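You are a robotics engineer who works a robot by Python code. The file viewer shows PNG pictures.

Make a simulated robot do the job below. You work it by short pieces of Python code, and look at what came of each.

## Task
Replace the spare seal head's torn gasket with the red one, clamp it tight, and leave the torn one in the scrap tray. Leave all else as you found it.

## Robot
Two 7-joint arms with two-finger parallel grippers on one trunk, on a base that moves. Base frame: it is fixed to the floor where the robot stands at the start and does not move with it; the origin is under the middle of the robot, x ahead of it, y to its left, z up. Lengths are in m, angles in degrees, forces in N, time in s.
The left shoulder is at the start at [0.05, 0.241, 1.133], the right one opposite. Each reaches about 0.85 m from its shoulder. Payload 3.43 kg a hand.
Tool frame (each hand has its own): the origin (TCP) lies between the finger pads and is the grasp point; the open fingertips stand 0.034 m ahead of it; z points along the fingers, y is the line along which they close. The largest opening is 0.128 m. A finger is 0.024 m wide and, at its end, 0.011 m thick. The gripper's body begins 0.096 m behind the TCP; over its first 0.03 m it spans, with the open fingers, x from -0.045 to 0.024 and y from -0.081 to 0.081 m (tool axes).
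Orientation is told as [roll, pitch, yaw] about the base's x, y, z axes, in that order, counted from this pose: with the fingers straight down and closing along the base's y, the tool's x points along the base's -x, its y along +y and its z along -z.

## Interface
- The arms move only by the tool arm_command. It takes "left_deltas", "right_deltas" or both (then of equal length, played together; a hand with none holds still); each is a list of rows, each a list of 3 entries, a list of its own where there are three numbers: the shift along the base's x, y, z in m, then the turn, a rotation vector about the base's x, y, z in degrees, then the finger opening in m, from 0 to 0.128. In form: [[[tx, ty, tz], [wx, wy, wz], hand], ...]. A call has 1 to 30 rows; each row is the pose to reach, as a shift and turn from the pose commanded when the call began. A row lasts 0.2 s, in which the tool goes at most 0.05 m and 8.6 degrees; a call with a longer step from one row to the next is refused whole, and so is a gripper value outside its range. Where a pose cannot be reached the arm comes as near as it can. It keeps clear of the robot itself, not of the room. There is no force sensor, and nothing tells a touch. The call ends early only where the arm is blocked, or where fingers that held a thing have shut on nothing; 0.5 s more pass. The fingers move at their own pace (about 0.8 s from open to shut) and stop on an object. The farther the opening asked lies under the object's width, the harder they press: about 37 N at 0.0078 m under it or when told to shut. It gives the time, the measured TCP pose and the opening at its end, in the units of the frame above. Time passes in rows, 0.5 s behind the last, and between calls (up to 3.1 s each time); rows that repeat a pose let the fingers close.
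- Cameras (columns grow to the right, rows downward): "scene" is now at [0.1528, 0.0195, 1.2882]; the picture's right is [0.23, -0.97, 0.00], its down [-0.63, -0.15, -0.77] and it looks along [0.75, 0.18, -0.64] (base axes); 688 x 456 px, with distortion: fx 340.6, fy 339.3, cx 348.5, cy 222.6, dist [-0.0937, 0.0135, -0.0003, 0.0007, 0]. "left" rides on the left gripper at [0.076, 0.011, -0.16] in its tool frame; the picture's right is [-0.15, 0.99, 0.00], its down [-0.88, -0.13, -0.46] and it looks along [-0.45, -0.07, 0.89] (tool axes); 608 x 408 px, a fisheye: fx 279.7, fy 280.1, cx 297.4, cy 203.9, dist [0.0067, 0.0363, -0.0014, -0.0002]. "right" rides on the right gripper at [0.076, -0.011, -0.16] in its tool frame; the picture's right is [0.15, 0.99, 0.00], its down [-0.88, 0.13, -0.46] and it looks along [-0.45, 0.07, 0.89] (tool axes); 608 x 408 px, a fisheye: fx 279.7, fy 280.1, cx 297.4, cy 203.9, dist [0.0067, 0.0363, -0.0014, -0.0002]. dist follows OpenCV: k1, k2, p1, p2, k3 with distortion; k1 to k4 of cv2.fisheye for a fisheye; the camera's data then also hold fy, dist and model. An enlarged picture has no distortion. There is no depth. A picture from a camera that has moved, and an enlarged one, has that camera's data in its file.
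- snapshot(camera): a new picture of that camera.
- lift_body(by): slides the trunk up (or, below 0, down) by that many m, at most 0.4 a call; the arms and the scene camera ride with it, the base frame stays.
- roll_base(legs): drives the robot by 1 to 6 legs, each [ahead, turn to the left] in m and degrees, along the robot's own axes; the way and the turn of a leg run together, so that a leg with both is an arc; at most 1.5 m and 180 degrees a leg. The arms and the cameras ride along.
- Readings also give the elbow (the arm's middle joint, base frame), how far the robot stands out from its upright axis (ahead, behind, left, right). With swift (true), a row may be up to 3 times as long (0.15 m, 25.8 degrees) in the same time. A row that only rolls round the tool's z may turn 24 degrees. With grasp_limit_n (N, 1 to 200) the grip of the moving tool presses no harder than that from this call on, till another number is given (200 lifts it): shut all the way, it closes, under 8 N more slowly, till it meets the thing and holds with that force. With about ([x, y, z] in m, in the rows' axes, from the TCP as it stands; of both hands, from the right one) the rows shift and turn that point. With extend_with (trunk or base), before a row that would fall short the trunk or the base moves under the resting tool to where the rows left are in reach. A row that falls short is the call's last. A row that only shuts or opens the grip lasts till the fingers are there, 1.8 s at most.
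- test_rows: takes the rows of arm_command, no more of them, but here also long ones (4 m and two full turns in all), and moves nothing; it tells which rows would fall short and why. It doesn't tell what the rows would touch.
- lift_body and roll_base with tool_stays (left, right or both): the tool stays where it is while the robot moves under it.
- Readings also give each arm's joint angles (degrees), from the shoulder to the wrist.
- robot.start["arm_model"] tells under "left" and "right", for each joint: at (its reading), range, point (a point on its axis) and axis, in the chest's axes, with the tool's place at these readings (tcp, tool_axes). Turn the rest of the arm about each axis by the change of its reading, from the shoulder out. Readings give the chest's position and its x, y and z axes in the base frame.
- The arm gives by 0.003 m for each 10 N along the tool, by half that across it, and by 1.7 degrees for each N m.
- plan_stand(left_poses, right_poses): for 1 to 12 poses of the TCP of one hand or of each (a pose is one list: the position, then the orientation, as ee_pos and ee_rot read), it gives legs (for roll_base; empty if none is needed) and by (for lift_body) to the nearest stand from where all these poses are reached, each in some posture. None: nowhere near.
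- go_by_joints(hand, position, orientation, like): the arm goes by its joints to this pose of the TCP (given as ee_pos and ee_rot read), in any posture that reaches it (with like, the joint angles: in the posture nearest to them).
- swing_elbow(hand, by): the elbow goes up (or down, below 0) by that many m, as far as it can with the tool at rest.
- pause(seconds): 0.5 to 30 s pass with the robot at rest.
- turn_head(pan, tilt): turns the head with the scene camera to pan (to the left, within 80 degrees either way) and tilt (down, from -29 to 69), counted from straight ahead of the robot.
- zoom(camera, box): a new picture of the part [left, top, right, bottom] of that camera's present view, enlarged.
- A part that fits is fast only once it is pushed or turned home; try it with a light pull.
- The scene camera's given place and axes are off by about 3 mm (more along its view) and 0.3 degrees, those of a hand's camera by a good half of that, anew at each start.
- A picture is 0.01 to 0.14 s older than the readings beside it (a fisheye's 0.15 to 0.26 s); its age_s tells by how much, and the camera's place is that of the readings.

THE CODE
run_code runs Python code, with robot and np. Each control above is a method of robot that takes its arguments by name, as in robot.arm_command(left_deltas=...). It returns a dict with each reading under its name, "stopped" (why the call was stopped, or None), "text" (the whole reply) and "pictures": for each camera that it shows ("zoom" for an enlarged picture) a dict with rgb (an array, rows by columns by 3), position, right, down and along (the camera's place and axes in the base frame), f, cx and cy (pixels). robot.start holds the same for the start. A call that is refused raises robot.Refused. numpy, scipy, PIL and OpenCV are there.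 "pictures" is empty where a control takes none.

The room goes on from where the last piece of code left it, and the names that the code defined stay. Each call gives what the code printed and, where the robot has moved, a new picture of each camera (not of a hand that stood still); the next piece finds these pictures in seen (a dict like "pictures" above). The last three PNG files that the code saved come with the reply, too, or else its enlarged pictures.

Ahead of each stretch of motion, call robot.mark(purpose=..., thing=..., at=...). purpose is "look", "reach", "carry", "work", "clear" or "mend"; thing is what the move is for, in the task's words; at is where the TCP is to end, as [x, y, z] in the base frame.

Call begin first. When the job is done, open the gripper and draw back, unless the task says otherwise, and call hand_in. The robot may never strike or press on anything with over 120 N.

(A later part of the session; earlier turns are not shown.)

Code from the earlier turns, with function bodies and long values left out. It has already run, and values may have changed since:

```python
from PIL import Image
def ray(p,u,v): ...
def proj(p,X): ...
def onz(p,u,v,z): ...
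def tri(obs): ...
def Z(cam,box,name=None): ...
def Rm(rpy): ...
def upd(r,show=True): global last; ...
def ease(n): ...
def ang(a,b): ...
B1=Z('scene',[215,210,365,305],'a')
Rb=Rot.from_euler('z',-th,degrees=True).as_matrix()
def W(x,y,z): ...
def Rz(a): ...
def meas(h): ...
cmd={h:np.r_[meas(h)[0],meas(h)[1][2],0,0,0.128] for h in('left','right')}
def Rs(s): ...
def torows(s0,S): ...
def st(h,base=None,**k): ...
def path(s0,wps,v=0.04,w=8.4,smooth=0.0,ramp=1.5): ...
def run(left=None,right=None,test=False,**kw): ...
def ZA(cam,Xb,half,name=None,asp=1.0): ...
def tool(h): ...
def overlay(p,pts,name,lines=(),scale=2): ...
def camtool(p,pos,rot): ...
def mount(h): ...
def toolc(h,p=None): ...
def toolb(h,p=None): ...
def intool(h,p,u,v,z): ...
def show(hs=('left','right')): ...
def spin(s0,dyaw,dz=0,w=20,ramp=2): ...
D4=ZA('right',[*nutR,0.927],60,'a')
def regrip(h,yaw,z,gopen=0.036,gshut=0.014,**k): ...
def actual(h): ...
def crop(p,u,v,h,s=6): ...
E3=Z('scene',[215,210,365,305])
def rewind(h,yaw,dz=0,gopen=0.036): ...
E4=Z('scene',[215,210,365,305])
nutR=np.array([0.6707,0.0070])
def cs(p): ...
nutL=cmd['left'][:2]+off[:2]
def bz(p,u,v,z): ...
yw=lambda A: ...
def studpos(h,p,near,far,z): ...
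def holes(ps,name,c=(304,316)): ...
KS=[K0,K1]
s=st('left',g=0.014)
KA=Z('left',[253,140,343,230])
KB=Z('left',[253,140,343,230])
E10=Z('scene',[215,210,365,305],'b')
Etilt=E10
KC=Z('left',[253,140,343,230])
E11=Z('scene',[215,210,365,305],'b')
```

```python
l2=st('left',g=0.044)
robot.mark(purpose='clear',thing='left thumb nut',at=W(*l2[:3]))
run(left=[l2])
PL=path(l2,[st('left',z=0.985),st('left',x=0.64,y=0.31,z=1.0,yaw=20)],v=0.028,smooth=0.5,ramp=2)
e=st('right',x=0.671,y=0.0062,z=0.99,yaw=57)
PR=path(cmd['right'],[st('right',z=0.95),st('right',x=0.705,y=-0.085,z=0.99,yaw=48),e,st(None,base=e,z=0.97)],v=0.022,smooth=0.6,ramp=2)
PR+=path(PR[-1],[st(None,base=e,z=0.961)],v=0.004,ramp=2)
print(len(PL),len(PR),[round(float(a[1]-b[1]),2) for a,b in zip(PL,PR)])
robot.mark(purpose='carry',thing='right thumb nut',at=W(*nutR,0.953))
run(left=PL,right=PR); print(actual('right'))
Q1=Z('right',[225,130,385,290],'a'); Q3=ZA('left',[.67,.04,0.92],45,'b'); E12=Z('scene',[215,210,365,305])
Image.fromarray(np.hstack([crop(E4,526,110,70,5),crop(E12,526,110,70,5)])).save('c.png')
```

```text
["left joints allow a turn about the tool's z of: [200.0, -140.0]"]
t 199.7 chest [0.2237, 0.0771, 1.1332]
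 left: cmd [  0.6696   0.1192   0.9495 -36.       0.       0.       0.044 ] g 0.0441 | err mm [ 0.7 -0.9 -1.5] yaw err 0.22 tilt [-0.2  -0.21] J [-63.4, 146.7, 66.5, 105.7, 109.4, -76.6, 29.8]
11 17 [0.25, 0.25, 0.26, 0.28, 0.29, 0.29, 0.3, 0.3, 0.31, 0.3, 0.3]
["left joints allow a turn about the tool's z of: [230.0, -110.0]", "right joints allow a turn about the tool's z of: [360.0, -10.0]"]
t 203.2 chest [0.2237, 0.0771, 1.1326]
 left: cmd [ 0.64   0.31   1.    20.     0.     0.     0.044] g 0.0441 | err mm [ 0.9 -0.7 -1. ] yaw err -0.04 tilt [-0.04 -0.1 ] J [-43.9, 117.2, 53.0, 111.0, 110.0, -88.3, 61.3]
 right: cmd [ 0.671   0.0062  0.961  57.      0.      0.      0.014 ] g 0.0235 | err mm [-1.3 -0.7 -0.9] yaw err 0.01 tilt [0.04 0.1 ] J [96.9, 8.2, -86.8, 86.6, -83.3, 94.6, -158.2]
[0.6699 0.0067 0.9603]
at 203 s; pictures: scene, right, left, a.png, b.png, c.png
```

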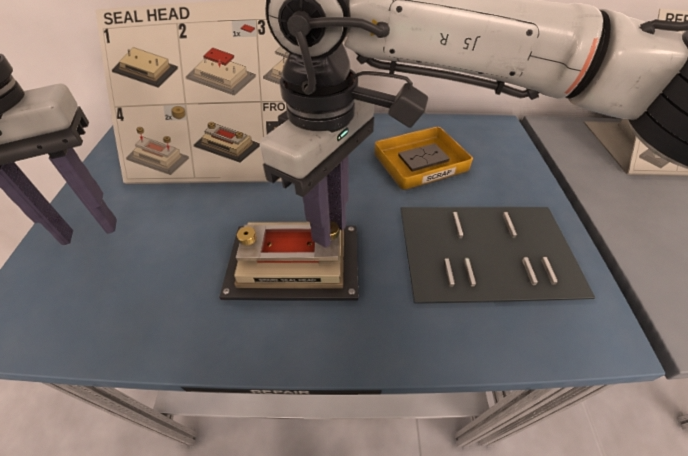

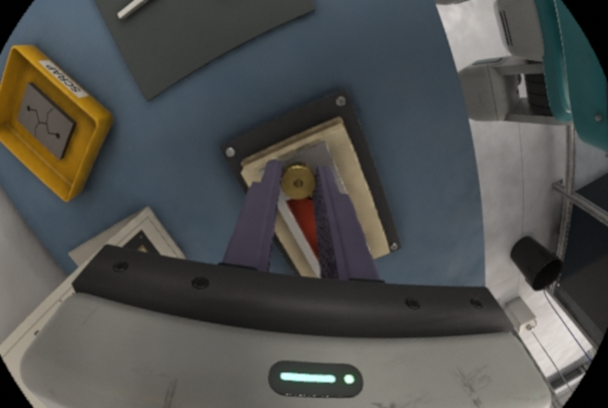

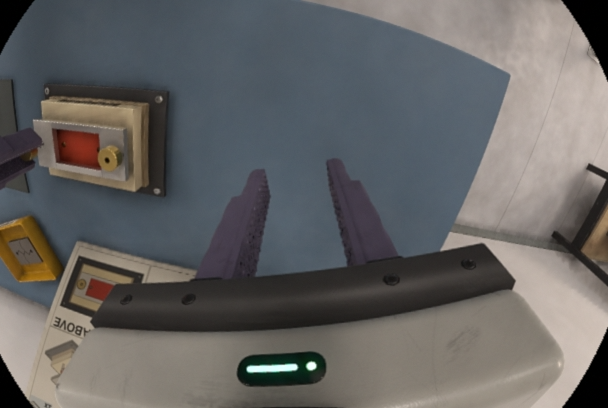

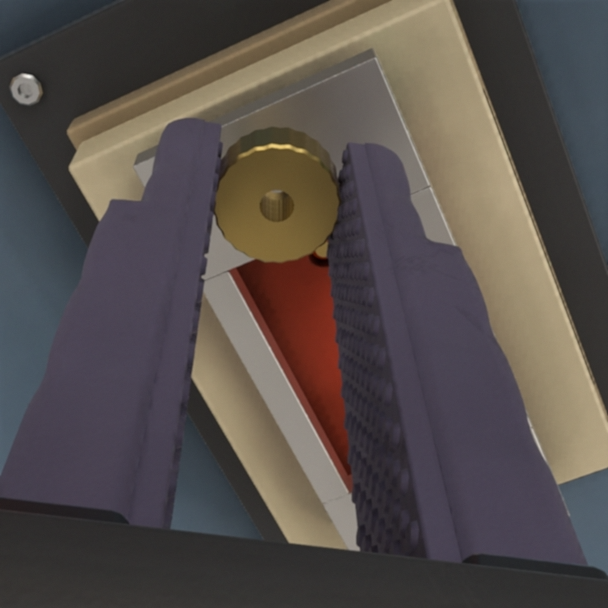

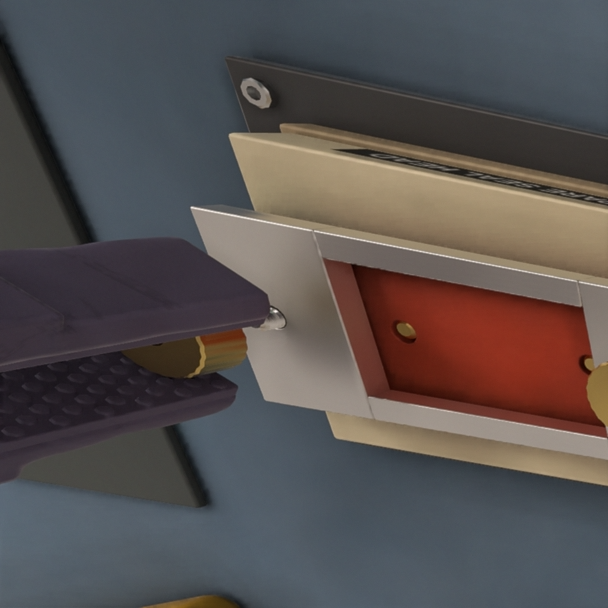

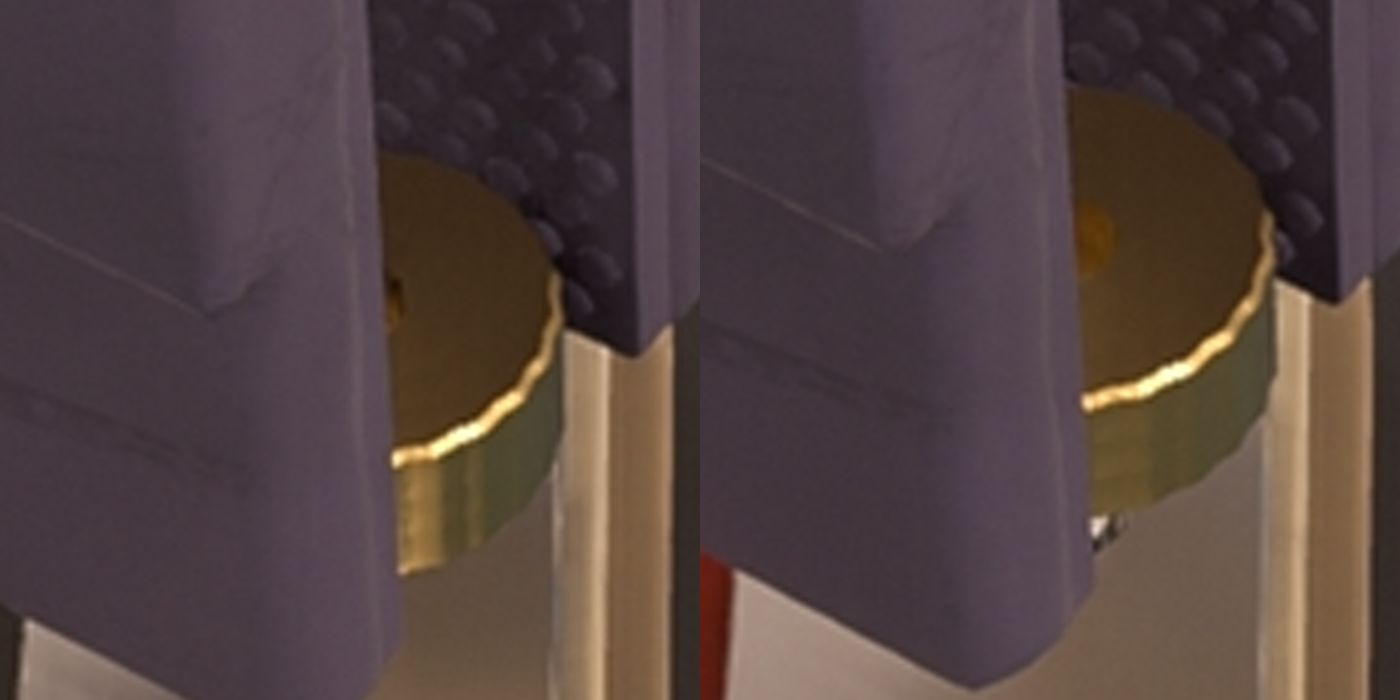

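```python
def hc(p,FR,BR,z):
    a=intool('right',p,*FR,z); b=intool('right',p,*BR,z); return (a+b)/2,np.linalg.norm(a-b)
T,R=toolc('right')
m,w=hc(Q1,(378,58),(136,165),0.0487); n=intool('right',Q1,277,205.5,0.0219); print(w,n,Rb@R@(m-n))
T4,R4=toolc('right',D4); m4,w4=hc(D4,(453,121),(106,273),0.9496-.912); n4=intool('right',D4,305,309.5,0.0213); print(w4,n4,Rb@R4@(m4-n4))
```

```text
0.057415950437415035 [0.0001 0.0004 0.0219] [ 0.0001 -0.0113 -0.0268]
0.057833721315083464 [-0.0001  0.0004  0.0213] [-0.0003 -0.012  -0.0163]
at 203 s; pictures: none, as the robot has not moved
```

```python
s1=st('right',dy=0.0009,dz=-0.0015)
run(right=[s1]+path(s1,[st(None,base=s1,z=0.951)],v=0.0025,ramp=1)); print(actual('right'))
J0=Z('right',[253,138,343,228],'a'); E13=Z('scene',[215,210,365,305])
Image.fromarray(np.hstack([crop(E3,526,120,70,5),crop(E13,526,120,70,5)])).save('c.png')
```

```text
["right joints allow a turn about the tool's z of: [360.0, -10.0]"]
t 204.6 chest [0.2233, 0.0768, 1.1327]
 right: cmd [ 0.671   0.0071  0.951  57.      0.      0.      0.014 ] g 0.0235 | err mm [-1.1 -0.5  2.5] yaw err -0.0 tilt [ 0.08 -0.06] J [96.2, 8.1, -87.3, 86.5, -84.1, 93.9, -158.3]
[0.6709 0.0077 0.9534]
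at 205 s; pictures: scene, right, a.png, c.png
```

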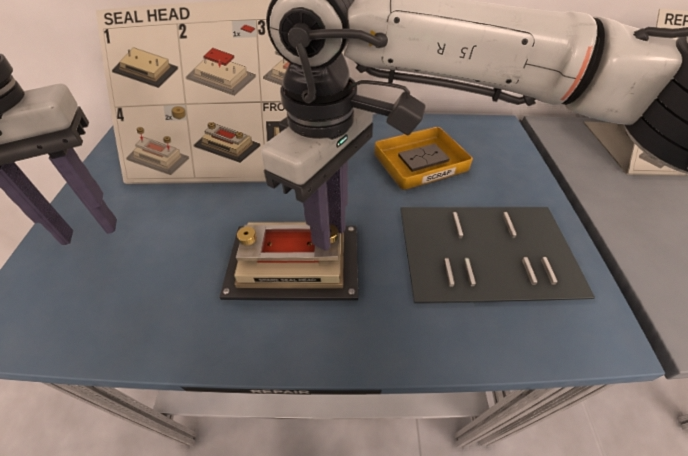

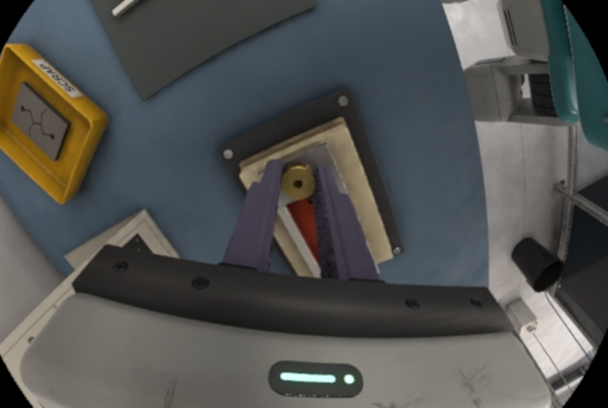

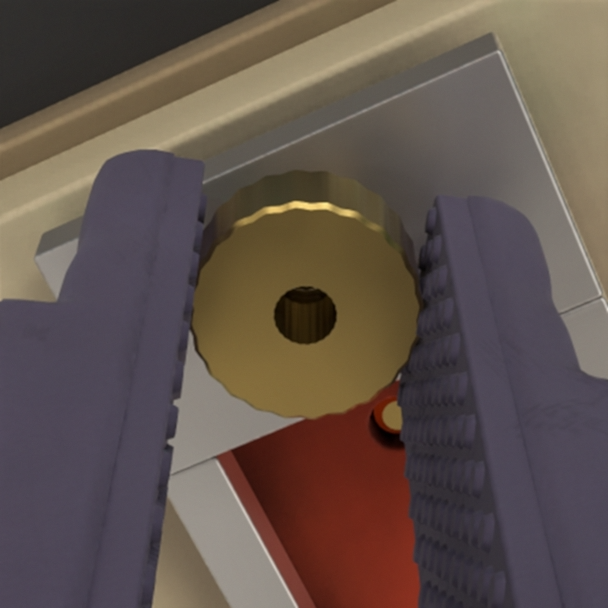

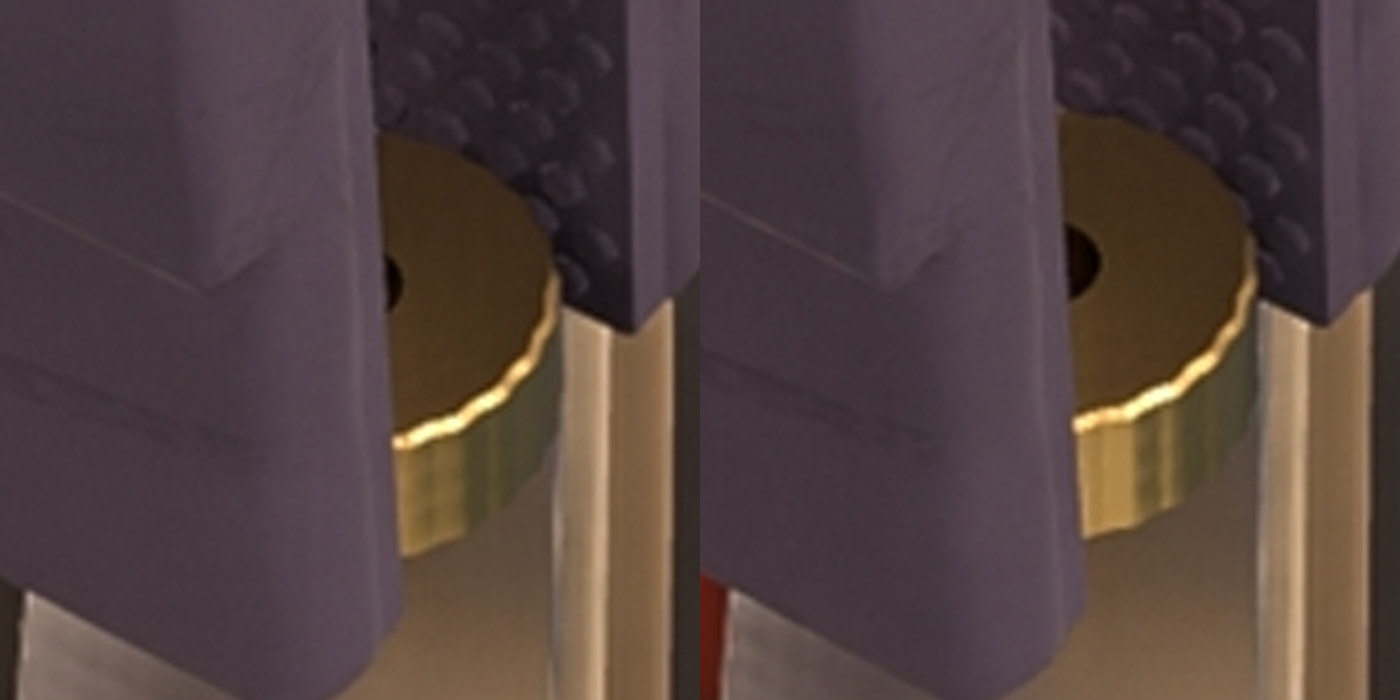

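```python
robot.mark(purpose='work',thing='right thumb nut',at=W(*nutR,0.949))
run(right=spin(cmd['right'],-324,-0.0009,w=18)); print(actual('right'))
JS=[J0,Z('right',[253,138,343,228],'a')]; E14=Z('scene',[215,210,365,305],'b'); holes(JS,'c')
```

```text
["right joints allow a turn about the tool's z of: [10.0, -330.0]"]
t 208.9 chest [0.2235, 0.0767, 1.1328]
 right: cmd [   0.671     0.0071    0.9501 -267.        0.        0.        0.014 ] g 0.0235 | err mm [ 0.1 -0.7  2.3] yaw err 0.19 tilt [-0.01 -0.05] J [111.4, 6.2, -106.1, 86.6, -67.6, 78.6, 161.9]
[0.6711 0.0076 0.9522]
at 209 s; pictures: scene, right, a.png, b.png, c.png
```

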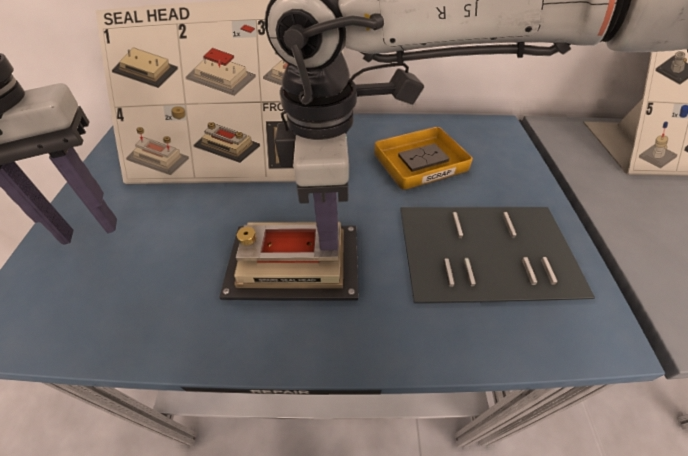

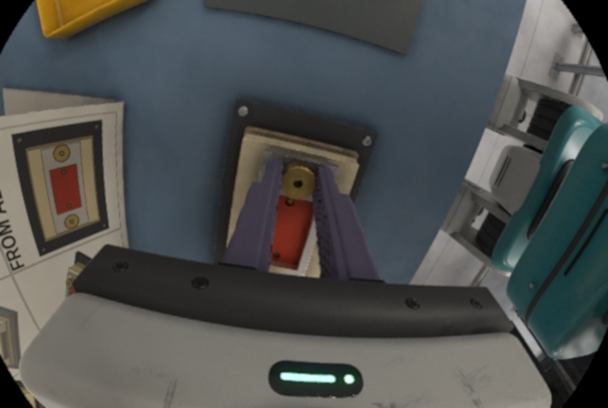

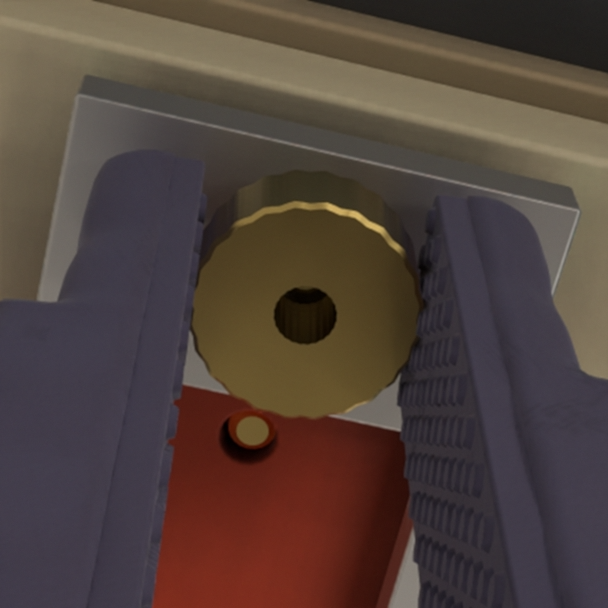

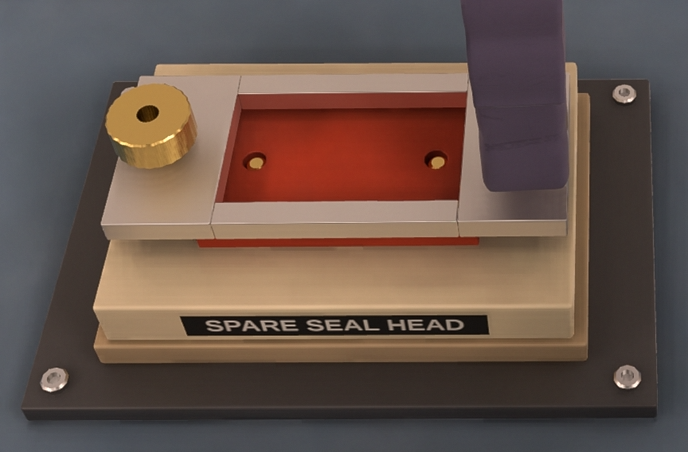

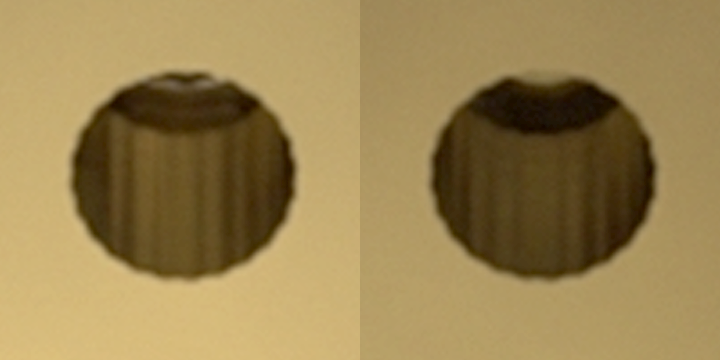

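```python
for k in range(3):
    r=run(right=rewind('right',57,0.0025 if k==0 else 0))
    s=st('right',g=0.014)
    r=run(right=[s]+spin(s,-324,-0.0009)); print(actual('right'))
    JS.append(Z('right',[253,138,343,228],'a'))
    if r['stopped']: break
E14=Z('scene',[215,210,365,305],'b'); holes(JS[1:],'c')
```

```text
["right joints allow a turn about the tool's z of: [360.0, -10.0]"]
t 212.7 chest [0.2236, 0.0771, 1.1328]
 right: cmd [ 0.671   0.0071  0.9526 57.      0.      0.      0.036 ] g 0.0354 | err mm [-0.2 -0.5 -1. ] yaw err -0.11 tilt [0.04 0.1 ] J [95.6, 8.1, -86.7, 86.7, -84.6, 94.3, -158.1]
["right joints allow a turn about the tool's z of: [10.0, -330.0]"]
t 217.5 chest [0.2234, 0.0769, 1.1332]
 right: cmd [   0.671     0.0071    0.9517 -267.        0.        0.        0.014 ] g 0.0231 | err mm [-1.  -0.  -1.5] yaw err -0.07 tilt [0.12 0.24] J [110.9, 6.5, -105.8, 86.6, -67.8, 78.7, 162.0]
[0.6703 0.0075 0.9508]
["right joints allow a turn about the tool's z of: [360.0, -10.0]"]
t 221.8 chest [0.2236, 0.077, 1.1332]
 right: cmd [ 0.671   0.0071  0.9517 57.      0.      0.      0.036 ] g 0.0362 | err mm [ 0.6  0.7 -1. ] yaw err 0.05 tilt [-0.05  0.12] J [95.5, 7.9, -86.8, 86.4, -84.7, 94.3, -158.3]
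["right joints allow a turn about the tool's z of: [10.0, -330.0]"]
t 227.1 chest [0.224, 0.0773, 1.1331]
 right: cmd [   0.671     0.0071    0.9508 -267.        0.        0.        0.014 ] g 0.0237 | err mm [-0.6 -0.1 -1.3] yaw err -0.22 tilt [0.02 0.12] J [110.7, 6.3, -105.7, 86.6, -68.1, 78.9, 162.5]
[0.6708 0.0079 0.9498]
["right joints allow a turn about the tool's z of: [360.0, -10.0]"]
t 232.1 chest [0.2225, 0.0777, 1.1315]
 right: cmd [ 0.671   0.0071  0.9508 57.      0.      0.      0.036 ] g 0.0365 | err mm [-0.3  1.3  0.5] yaw err -0.16 tilt [-0.02  0.12] J [95.5, 7.9, -86.7, 86.5, -84.6, 94.4, -157.9]
["right joints allow a turn about the tool's z of: [10.0, -330.0]"]
t 236.9 chest [0.2231, 0.0774, 1.1318]
 right: cmd [   0.671     0.0071    0.9499 -267.        0.        0.        0.014 ] g 0.0237 | err mm [-1.  -1.5 -0.2] yaw err -0.25 tilt [-0.01  0.11] J [109.6, 6.7, -104.3, 86.6, -69.4, 79.9, 162.9]
[0.6705 0.0071 0.9494]
at 237 s; pictures: scene, a.png, b.png, c.png
```

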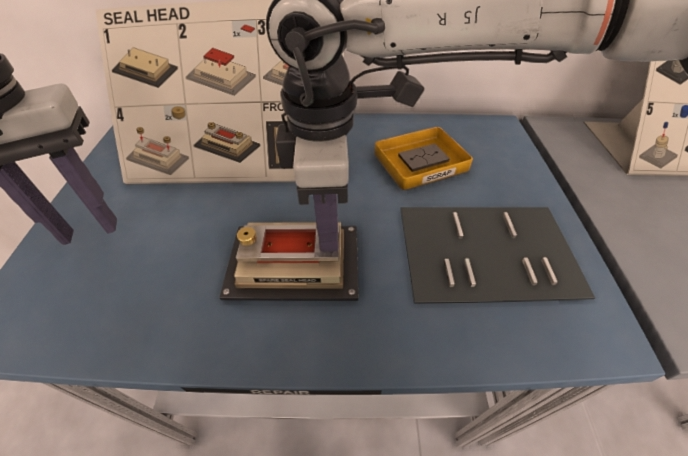

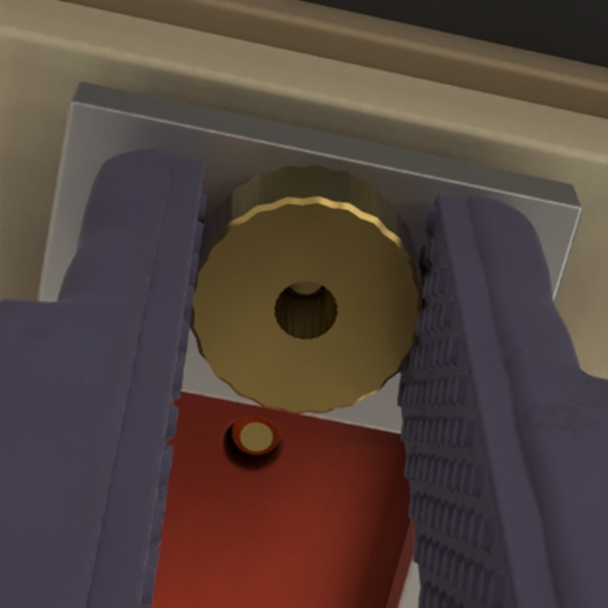

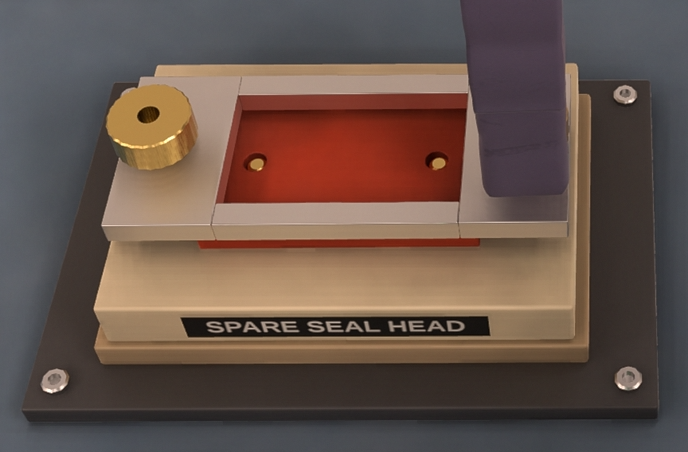

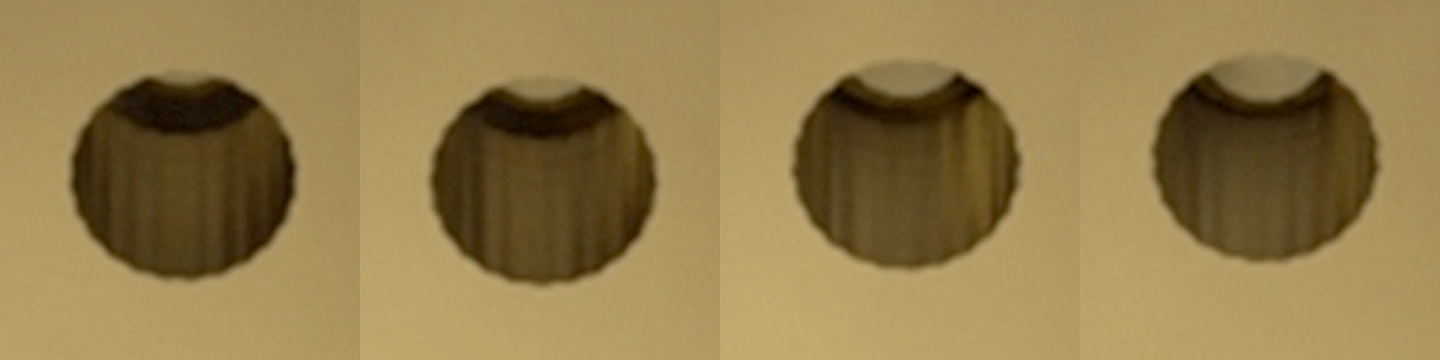

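```python
from scipy.ndimage import map_coordinates
def knurl(h,p,zt=0.0215):
    im=p['rgb'].astype(float); br=(im[...,1]-im[...,2])/(im[...,1]+15)
    T,R=toolc(h,p); c=intool(h,p,305,314,zt)
    A=np.radians(np.arange(125,236,1.0)); rr=np.linspace(0.009,0.016,141); rad=[]
    for a in A:
        X=T+(R@(c[:,None]+np.array([np.cos(a)*rr,np.sin(a)*rr,0*rr]))).T
        uv=proj(p,X); v=map_coordinates(br,[uv[:,1],uv[:,0]],order=1)
        t=(np.median(v[:20])+np.median(v[-20:]))/2; i=np.where(v>t)[0].max(); i=min(i,139)
        rad.append(rr[i]+(rr[1]-rr[0])*(v[i]-t)/(v[i]-v[i+1]+1e-9))
    rad=np.array(rad); out={}
    for N in(20,22,24,26,28):
        M=np.c_[np.ones_like(A),np.cos(A),np.sin(A),np.cos(2*A),np.sin(2*A),np.cos(N*A),np.sin(N*A)]
        x=np.linalg.lstsq(M,rad,rcond=None)[0]; out[N]=(round(float(np.hypot(x[-2],x[-1])*1e3),3),round(float(np.degrees(np.arctan2(x[-1],x[-2]))/N),1))
    return out
print(knurl('left',KA),knurl('left',KB),knurl('left',KC),sep='\n')
run(right=rewind('right',57,0.0003)+[st('right',yaw=57,dz=0.0003,g=0.014)])
JA=Z('right',[253,138,343,228])
run(right=spin(cmd['right'],-170,-0.0005,w=14,ramp=3)); print(actual('right'),meas('right'))
JB=Z('right',[253,138,343,228]); Image.fromarray(np.hstack([JA['rgb'],JB['rgb']])).save('a.png')
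print(knurl('right',JA),knurl('right',JB),sep='\n')
E15=Z('scene',[215,210,365,305],'b'); holes([JS[-1],JA,JB],'c')
```

```text
{20: (0.032, -1.4), 22: (0.038, 6.6), 24: (0.12, 6.0), 26: (0.072, 5.4), 28: (0.018, -1.3)}
{20: (0.019, -1.2), 22: (0.047, 6.4), 24: (0.119, 6.0), 26: (0.073, 5.5), 28: (0.018, -0.5)}
{20: (0.05, -3.7), 22: (0.028, 4.8), 24: (0.148, 5.9), 26: (0.094, 6.6), 28: (0.06, -1.4)}
["right joints allow a turn about the tool's z of: [360.0, -10.0]"]
t 242.1 chest [0.2228, 0.0773, 1.1315]
 right: cmd [ 0.671   0.0071  0.9502 57.      0.      0.      0.014 ] g 0.0237 | err mm [ 0.3 -0.8  1.3] yaw err -0.41 tilt [-0.1   0.16] J [95.2, 8.1, -86.5, 86.6, -85.0, 94.6, -157.8]
["right joints allow a turn about the tool's z of: [190.0, -180.0]"]
t 245.6 chest [0.2242, 0.0778, 1.1309]
 right: cmd [   0.671     0.0071    0.9497 -113.        0.        0.        0.014 ] g 0.0237 | err mm [ 0.2 -0.2  0. ] yaw err 0.16 tilt [-0.01 -0.23] J [100.9, 7.9, -93.5, 86.7, -79.4, 88.7, 11.2]
[0.6715 0.0076 0.95  ] (array([0.6718, 0.0083, 0.9503]), array([   0.2,    0. , -112.9]))
{20: (0.449, -5.9), 22: (0.435, 6.7), 24: (0.296, 4.2), 26: (0.142, 0.1), 28: (0.172, -1.3)}
{20: (0.041, -2.7), 22: (0.02, 2.4), 24: (0.105, 3.8), 26: (0.109, 3.5), 28: (0.02, 3.2)}
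at 246 s; pictures: scene, right, a.png, b.png, c.png
```

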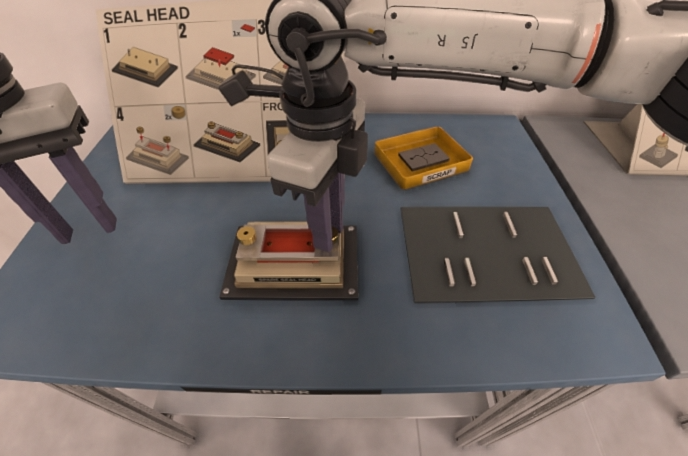

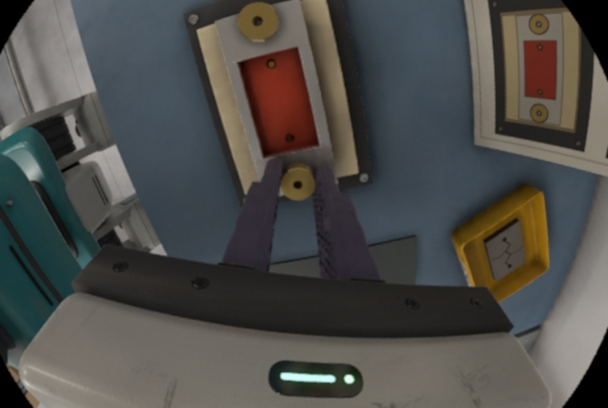

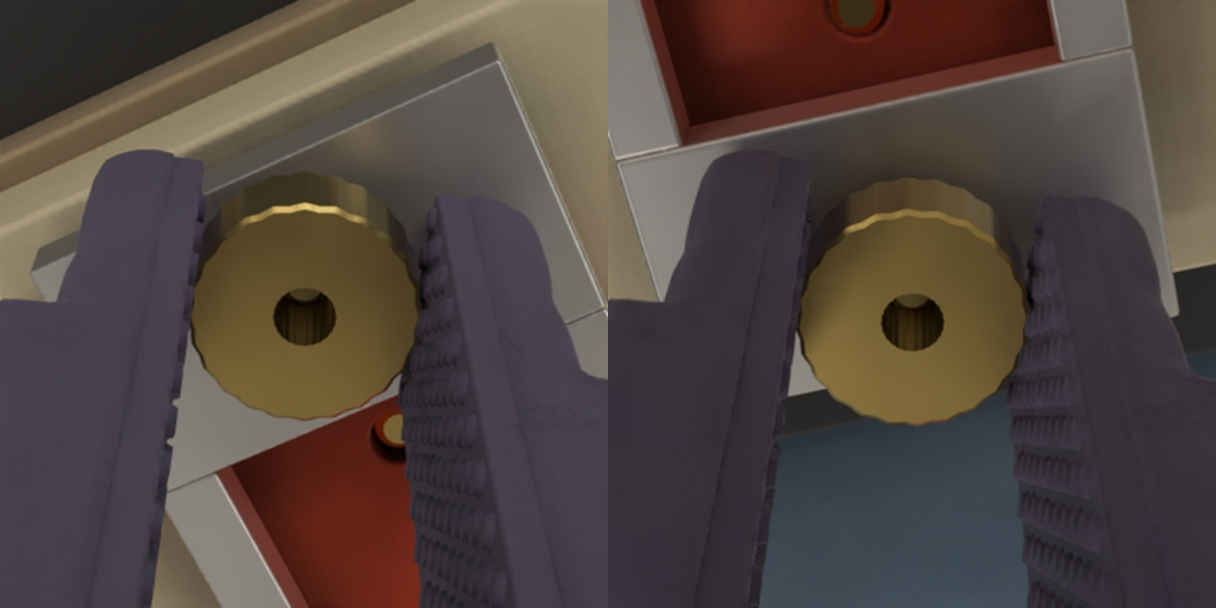

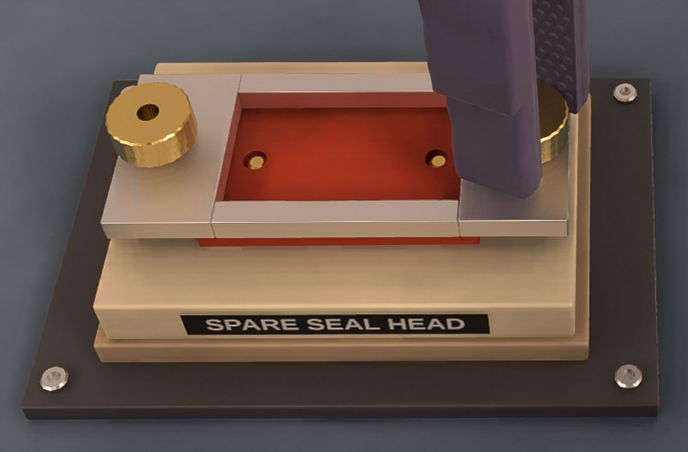

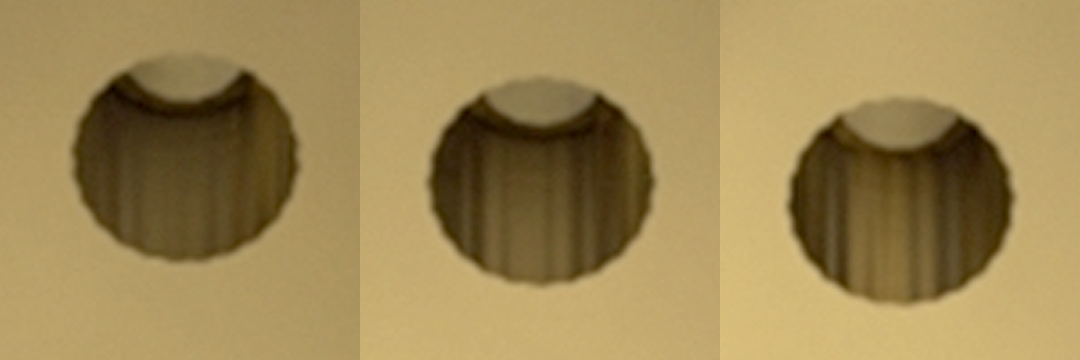

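```python
run(right=spin(cmd['right'],-37,-0.0001,w=8,ramp=2)); print(actual('right'),meas('right'))
JC=Z('right',[253,138,343,228]); Image.fromarray(np.hstack([crop(JB,305,310,150,2.3),crop(JC,305,310,150,2.3)])).save('a.png')
print(knurl('right',JB),knurl('right',JC),sep='\n')
E16=Z('scene',[215,210,365,305],'b'); holes([JA,JB,JC],'c')
```

```text
["right joints allow a turn about the tool's z of: [150.0, -220.0]"]
t 247.2 chest [0.2244, 0.0777, 1.1309]
 right: cmd [   0.671     0.0071    0.9496 -150.        0.        0.        0.014 ] g 0.0238 | err mm [ 0.5 -1.5  0.9] yaw err 0.3 tilt [-0.15 -0.1 ] J [102.3, 7.9, -95.1, 86.8, -77.8, 87.4, 47.7]
[0.6707 0.007  0.9497] (array([0.67  , 0.0085, 0.9489]), array([   0.2,    0. , -149.8]))
{20: (0.041, -2.7), 22: (0.02, 2.4), 24: (0.105, 3.8), 26: (0.109, 3.4), 28: (0.02, 3.2)}
{20: (0.018, 2.7), 22: (0.056, -5.3), 24: (0.116, -4.6), 26: (0.06, -3.9), 28: (0.019, 2.7)}
at 247 s; pictures: scene, right, a.png, b.png, c.png
```

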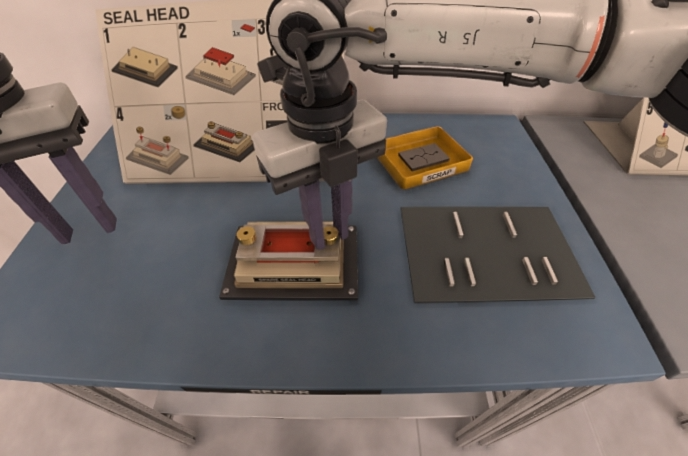

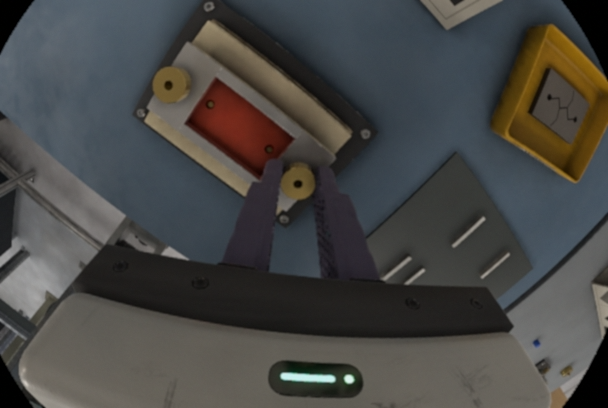

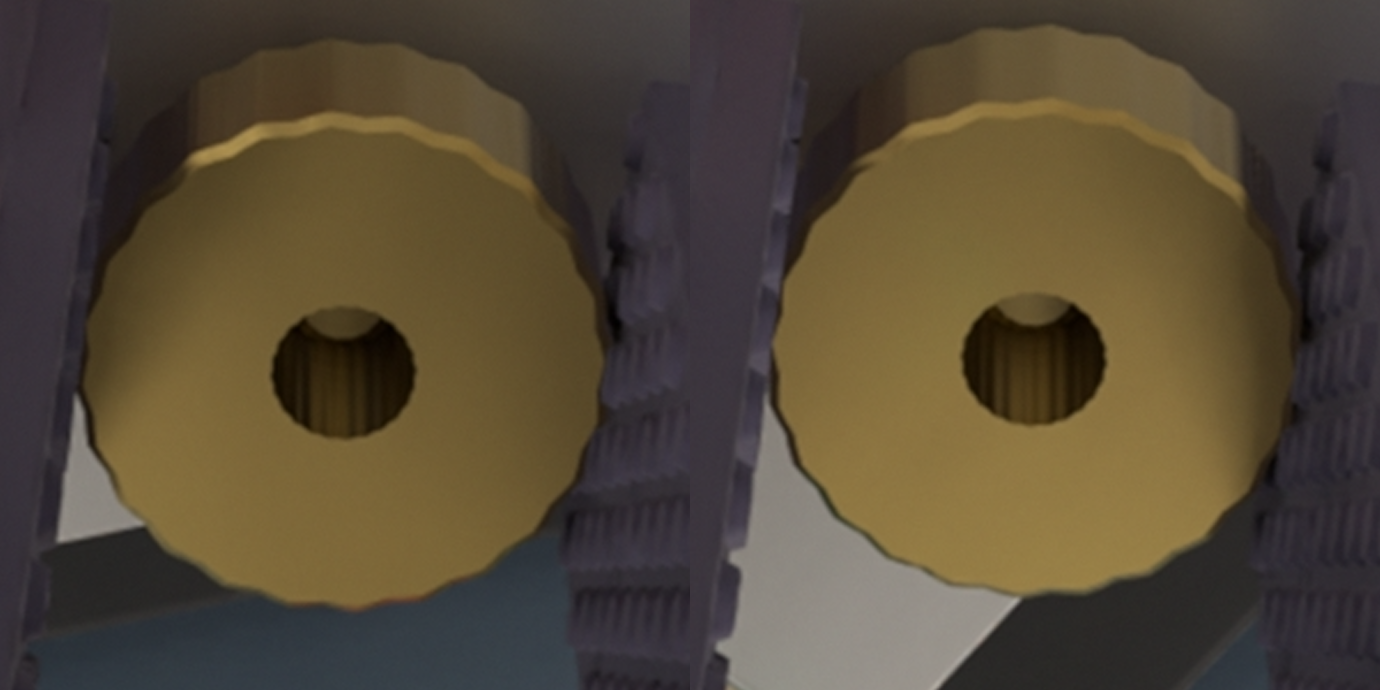

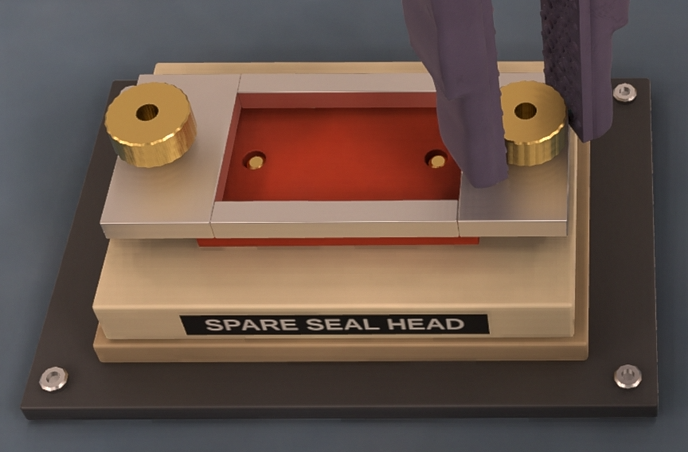

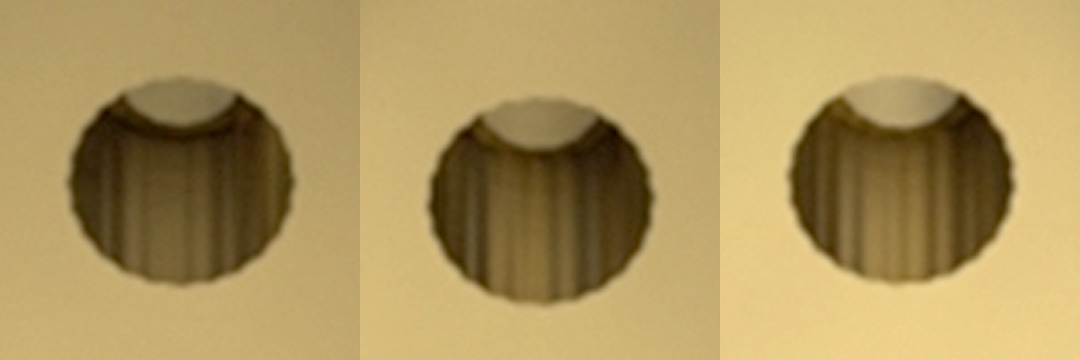

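```python
r2=st('right',g=0.046)
robot.mark(purpose='clear',thing='right thumb nut',at=W(0.60,-0.24,1.04))
run(right=[r2])
PR=path(r2,[st('right',z=0.99),st('right',x=0.60,y=-0.24,z=1.04,yaw=-40,g=0.09)],v=0.03,smooth=0.5,ramp=2)
e=st('left',x=0.6698,y=0.1192,z=0.99,yaw=20)
PL=[cmd['left'].copy()]*4+path(cmd['left'],[e,st(None,base=e,z=0.957)],v=0.019,smooth=0.6,ramp=3)
PL+=path(PL[-1],[st(None,base=e,z=0.9497)],v=0.004,ramp=1.5)
print(len(PL),len(PR),[round(float(a[1]-b[1]),2) for a,b in zip(PL,PR)])
run(left=PL,right=PR,test=True)
```

```text
["right joints allow a turn about the tool's z of: [150.0, -220.0]"]
t 247.9 chest [0.224, 0.0779, 1.1309]
 right: cmd [   0.671     0.0071    0.9496 -150.        0.        0.        0.046 ] g 0.0456 | err mm [-1.8  0.8  0.2] yaw err -0.22 tilt [-0.14 -0.07] J [102.3, 7.8, -95.2, 86.9, -77.7, 87.4, 48.4]
23 17 [0.3, 0.3, 0.32, 0.34, 0.35, 0.36, 0.36, 0.36, 0.36, 0.36, 0.36, 0.36, 0.36, 0.36, 0.36, 0.36, 0.36]
every row is in reach
at 248 s; pictures: scene, right
```

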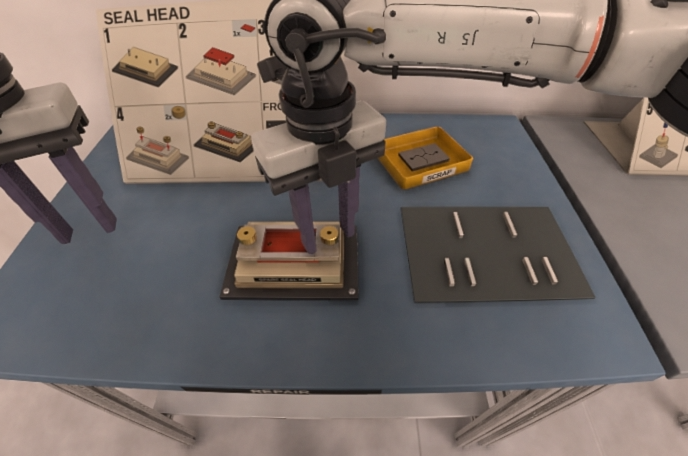

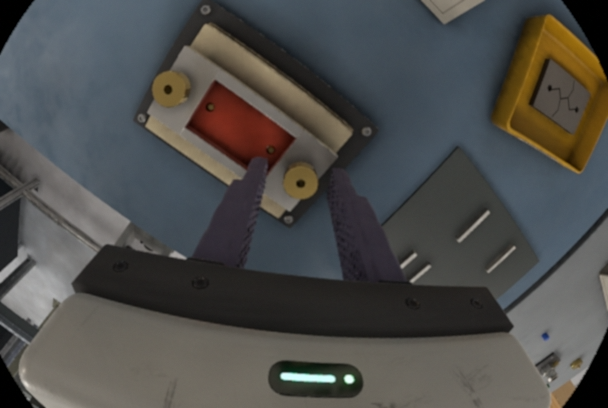

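```python
robot.mark(purpose='reach',thing='left thumb nut',at=W(*nutL,0.9495))
run(left=PL,right=PR); print(actual('left'))
KD=Z('left',[253,140,343,230],'a'); E17=Z('scene',[230,208,350,287],'b')
```

```text
["left joints allow a turn about the tool's z of: [250.0, -80.0]", "right joints allow a turn about the tool's z of: [250.0, -100.0]"]
t 252.9 chest [0.2241, 0.0779, 1.1314]
 left: cmd [ 0.6698  0.1192  0.9497 20.      0.      0.      0.044 ] g 0.0441 | err mm [ 3.  -0.  -2.1] yaw err 0.04 tilt [0.07 0.04] J [-64.1, 146.7, 67.4, 105.0, 109.1, -77.6, 85.4]
 right: cmd [  0.6   -0.24   1.04 -40.     0.     0.     0.09] g 0.0902 | err mm [-1.7  0.5 -1.1] yaw err -0.26 tilt [ 0.04 -0.06] J [104.2, 54.2, -77.8, 119.0, -70.6, 106.2, -71.3]
[0.6723 0.1196 0.9477]
at 253 s; pictures: scene, right, left, a.png, b.png
```

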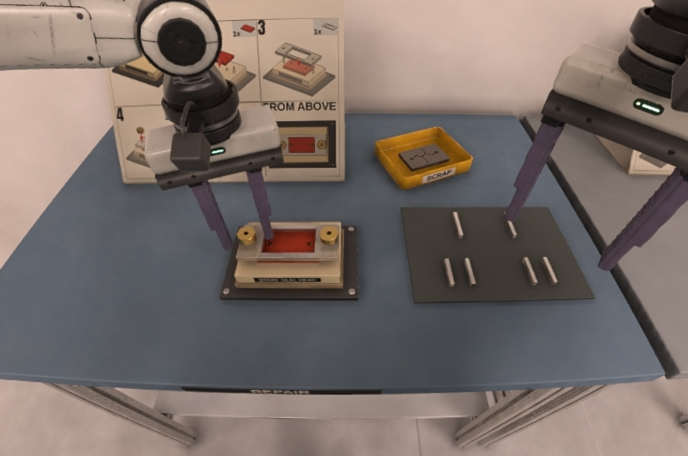

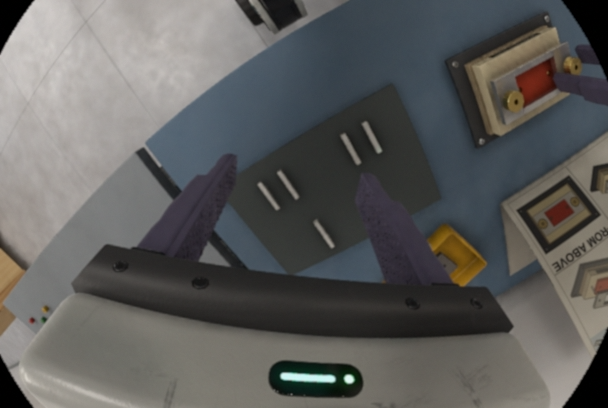

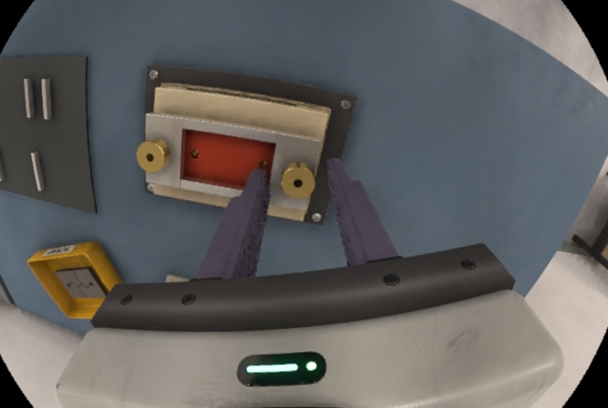

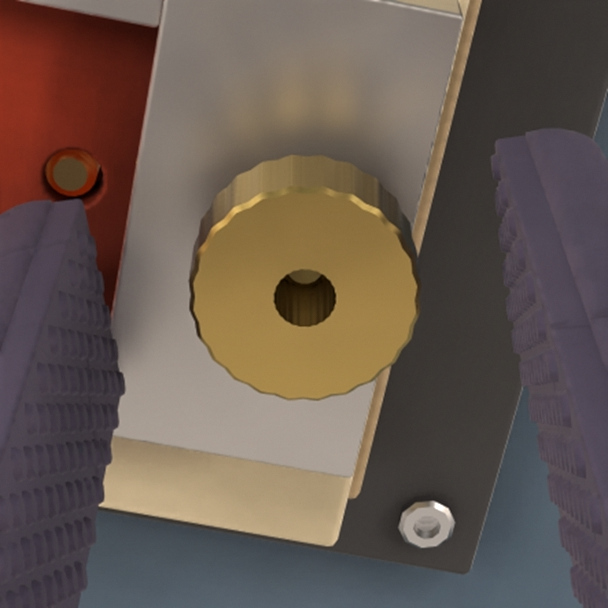

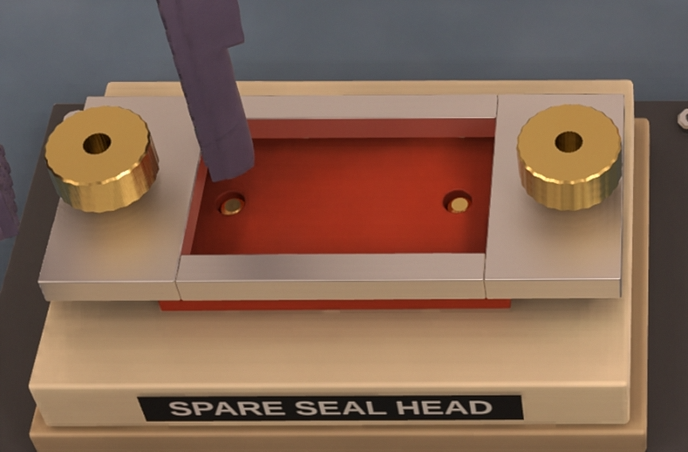

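```python
robot.mark(purpose='work',thing='left thumb nut',at=W(*nutL,0.949))
s1=st('left',dx=-0.0013,dy=-0.0003,dz=0.001,g=0.034)
run(left=[s1,st(None,base=s1,g=0.014)])
KE=Z('left',[253,140,343,230])
run(left=spin(cmd['left'],-67,-0.0001,w=9,ramp=2)); print(actual('left'),meas('left'))
KF=Z('left',[253,140,343,230]); Image.fromarray(np.hstack([crop(KE,305,310,150,2.3),crop(KF,305,310,150,2.3)])).save('a.png')
print(knurl('left',KE),knurl('left',KF),sep='\n')
E18=Z('scene',[230,208,350,287],'b'); holes([KC,KE,KF],'c')
```

```text
["left joints allow a turn about the tool's z of: [250.0, -80.0]"]
t 253.8 chest [0.2241, 0.0779, 1.1314]
 left: cmd [ 0.6685  0.1189  0.9507 20.      0.      0.      0.014 ] g 0.0233 | err mm [ 2.9 -0.2 -1.2] yaw err -0.09 tilt [-0.02  0.08] J [-64.0, 146.6, 67.4, 105.2, 109.2, -77.6, 85.5]
["left joints allow a turn about the tool's z of: [190.0, -150.0]"]
t 256.1 chest [0.2242, 0.0782, 1.131]
 left: cmd [  0.6685   0.1189   0.9506 -47.       0.       0.       0.014 ] g 0.024 | err mm [ 1.9 -1.  -1.7] yaw err 0.63 tilt [ 0.27 -0.31] J [-64.3, 146.6, 68.0, 105.5, 108.6, -78.0, 19.7]
[0.6706 0.1184 0.9488] (array([0.6708, 0.119 , 0.9487]), array([  0.3,   0. , -46.4]))
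{20: (0.108, 8.0), 22: (0.175, 5.1), 24: (0.219, 4.4), 26: (0.173, 2.3), 28: (0.18, 0.1)}
{20: (0.174, -2.0), 22: (0.078, 5.5), 24: (0.153, -6.3), 26: (0.135, -2.1), 28: (0.144, 1.7)}
at 256 s; pictures: scene, left, a.png, b.png, c.png
```

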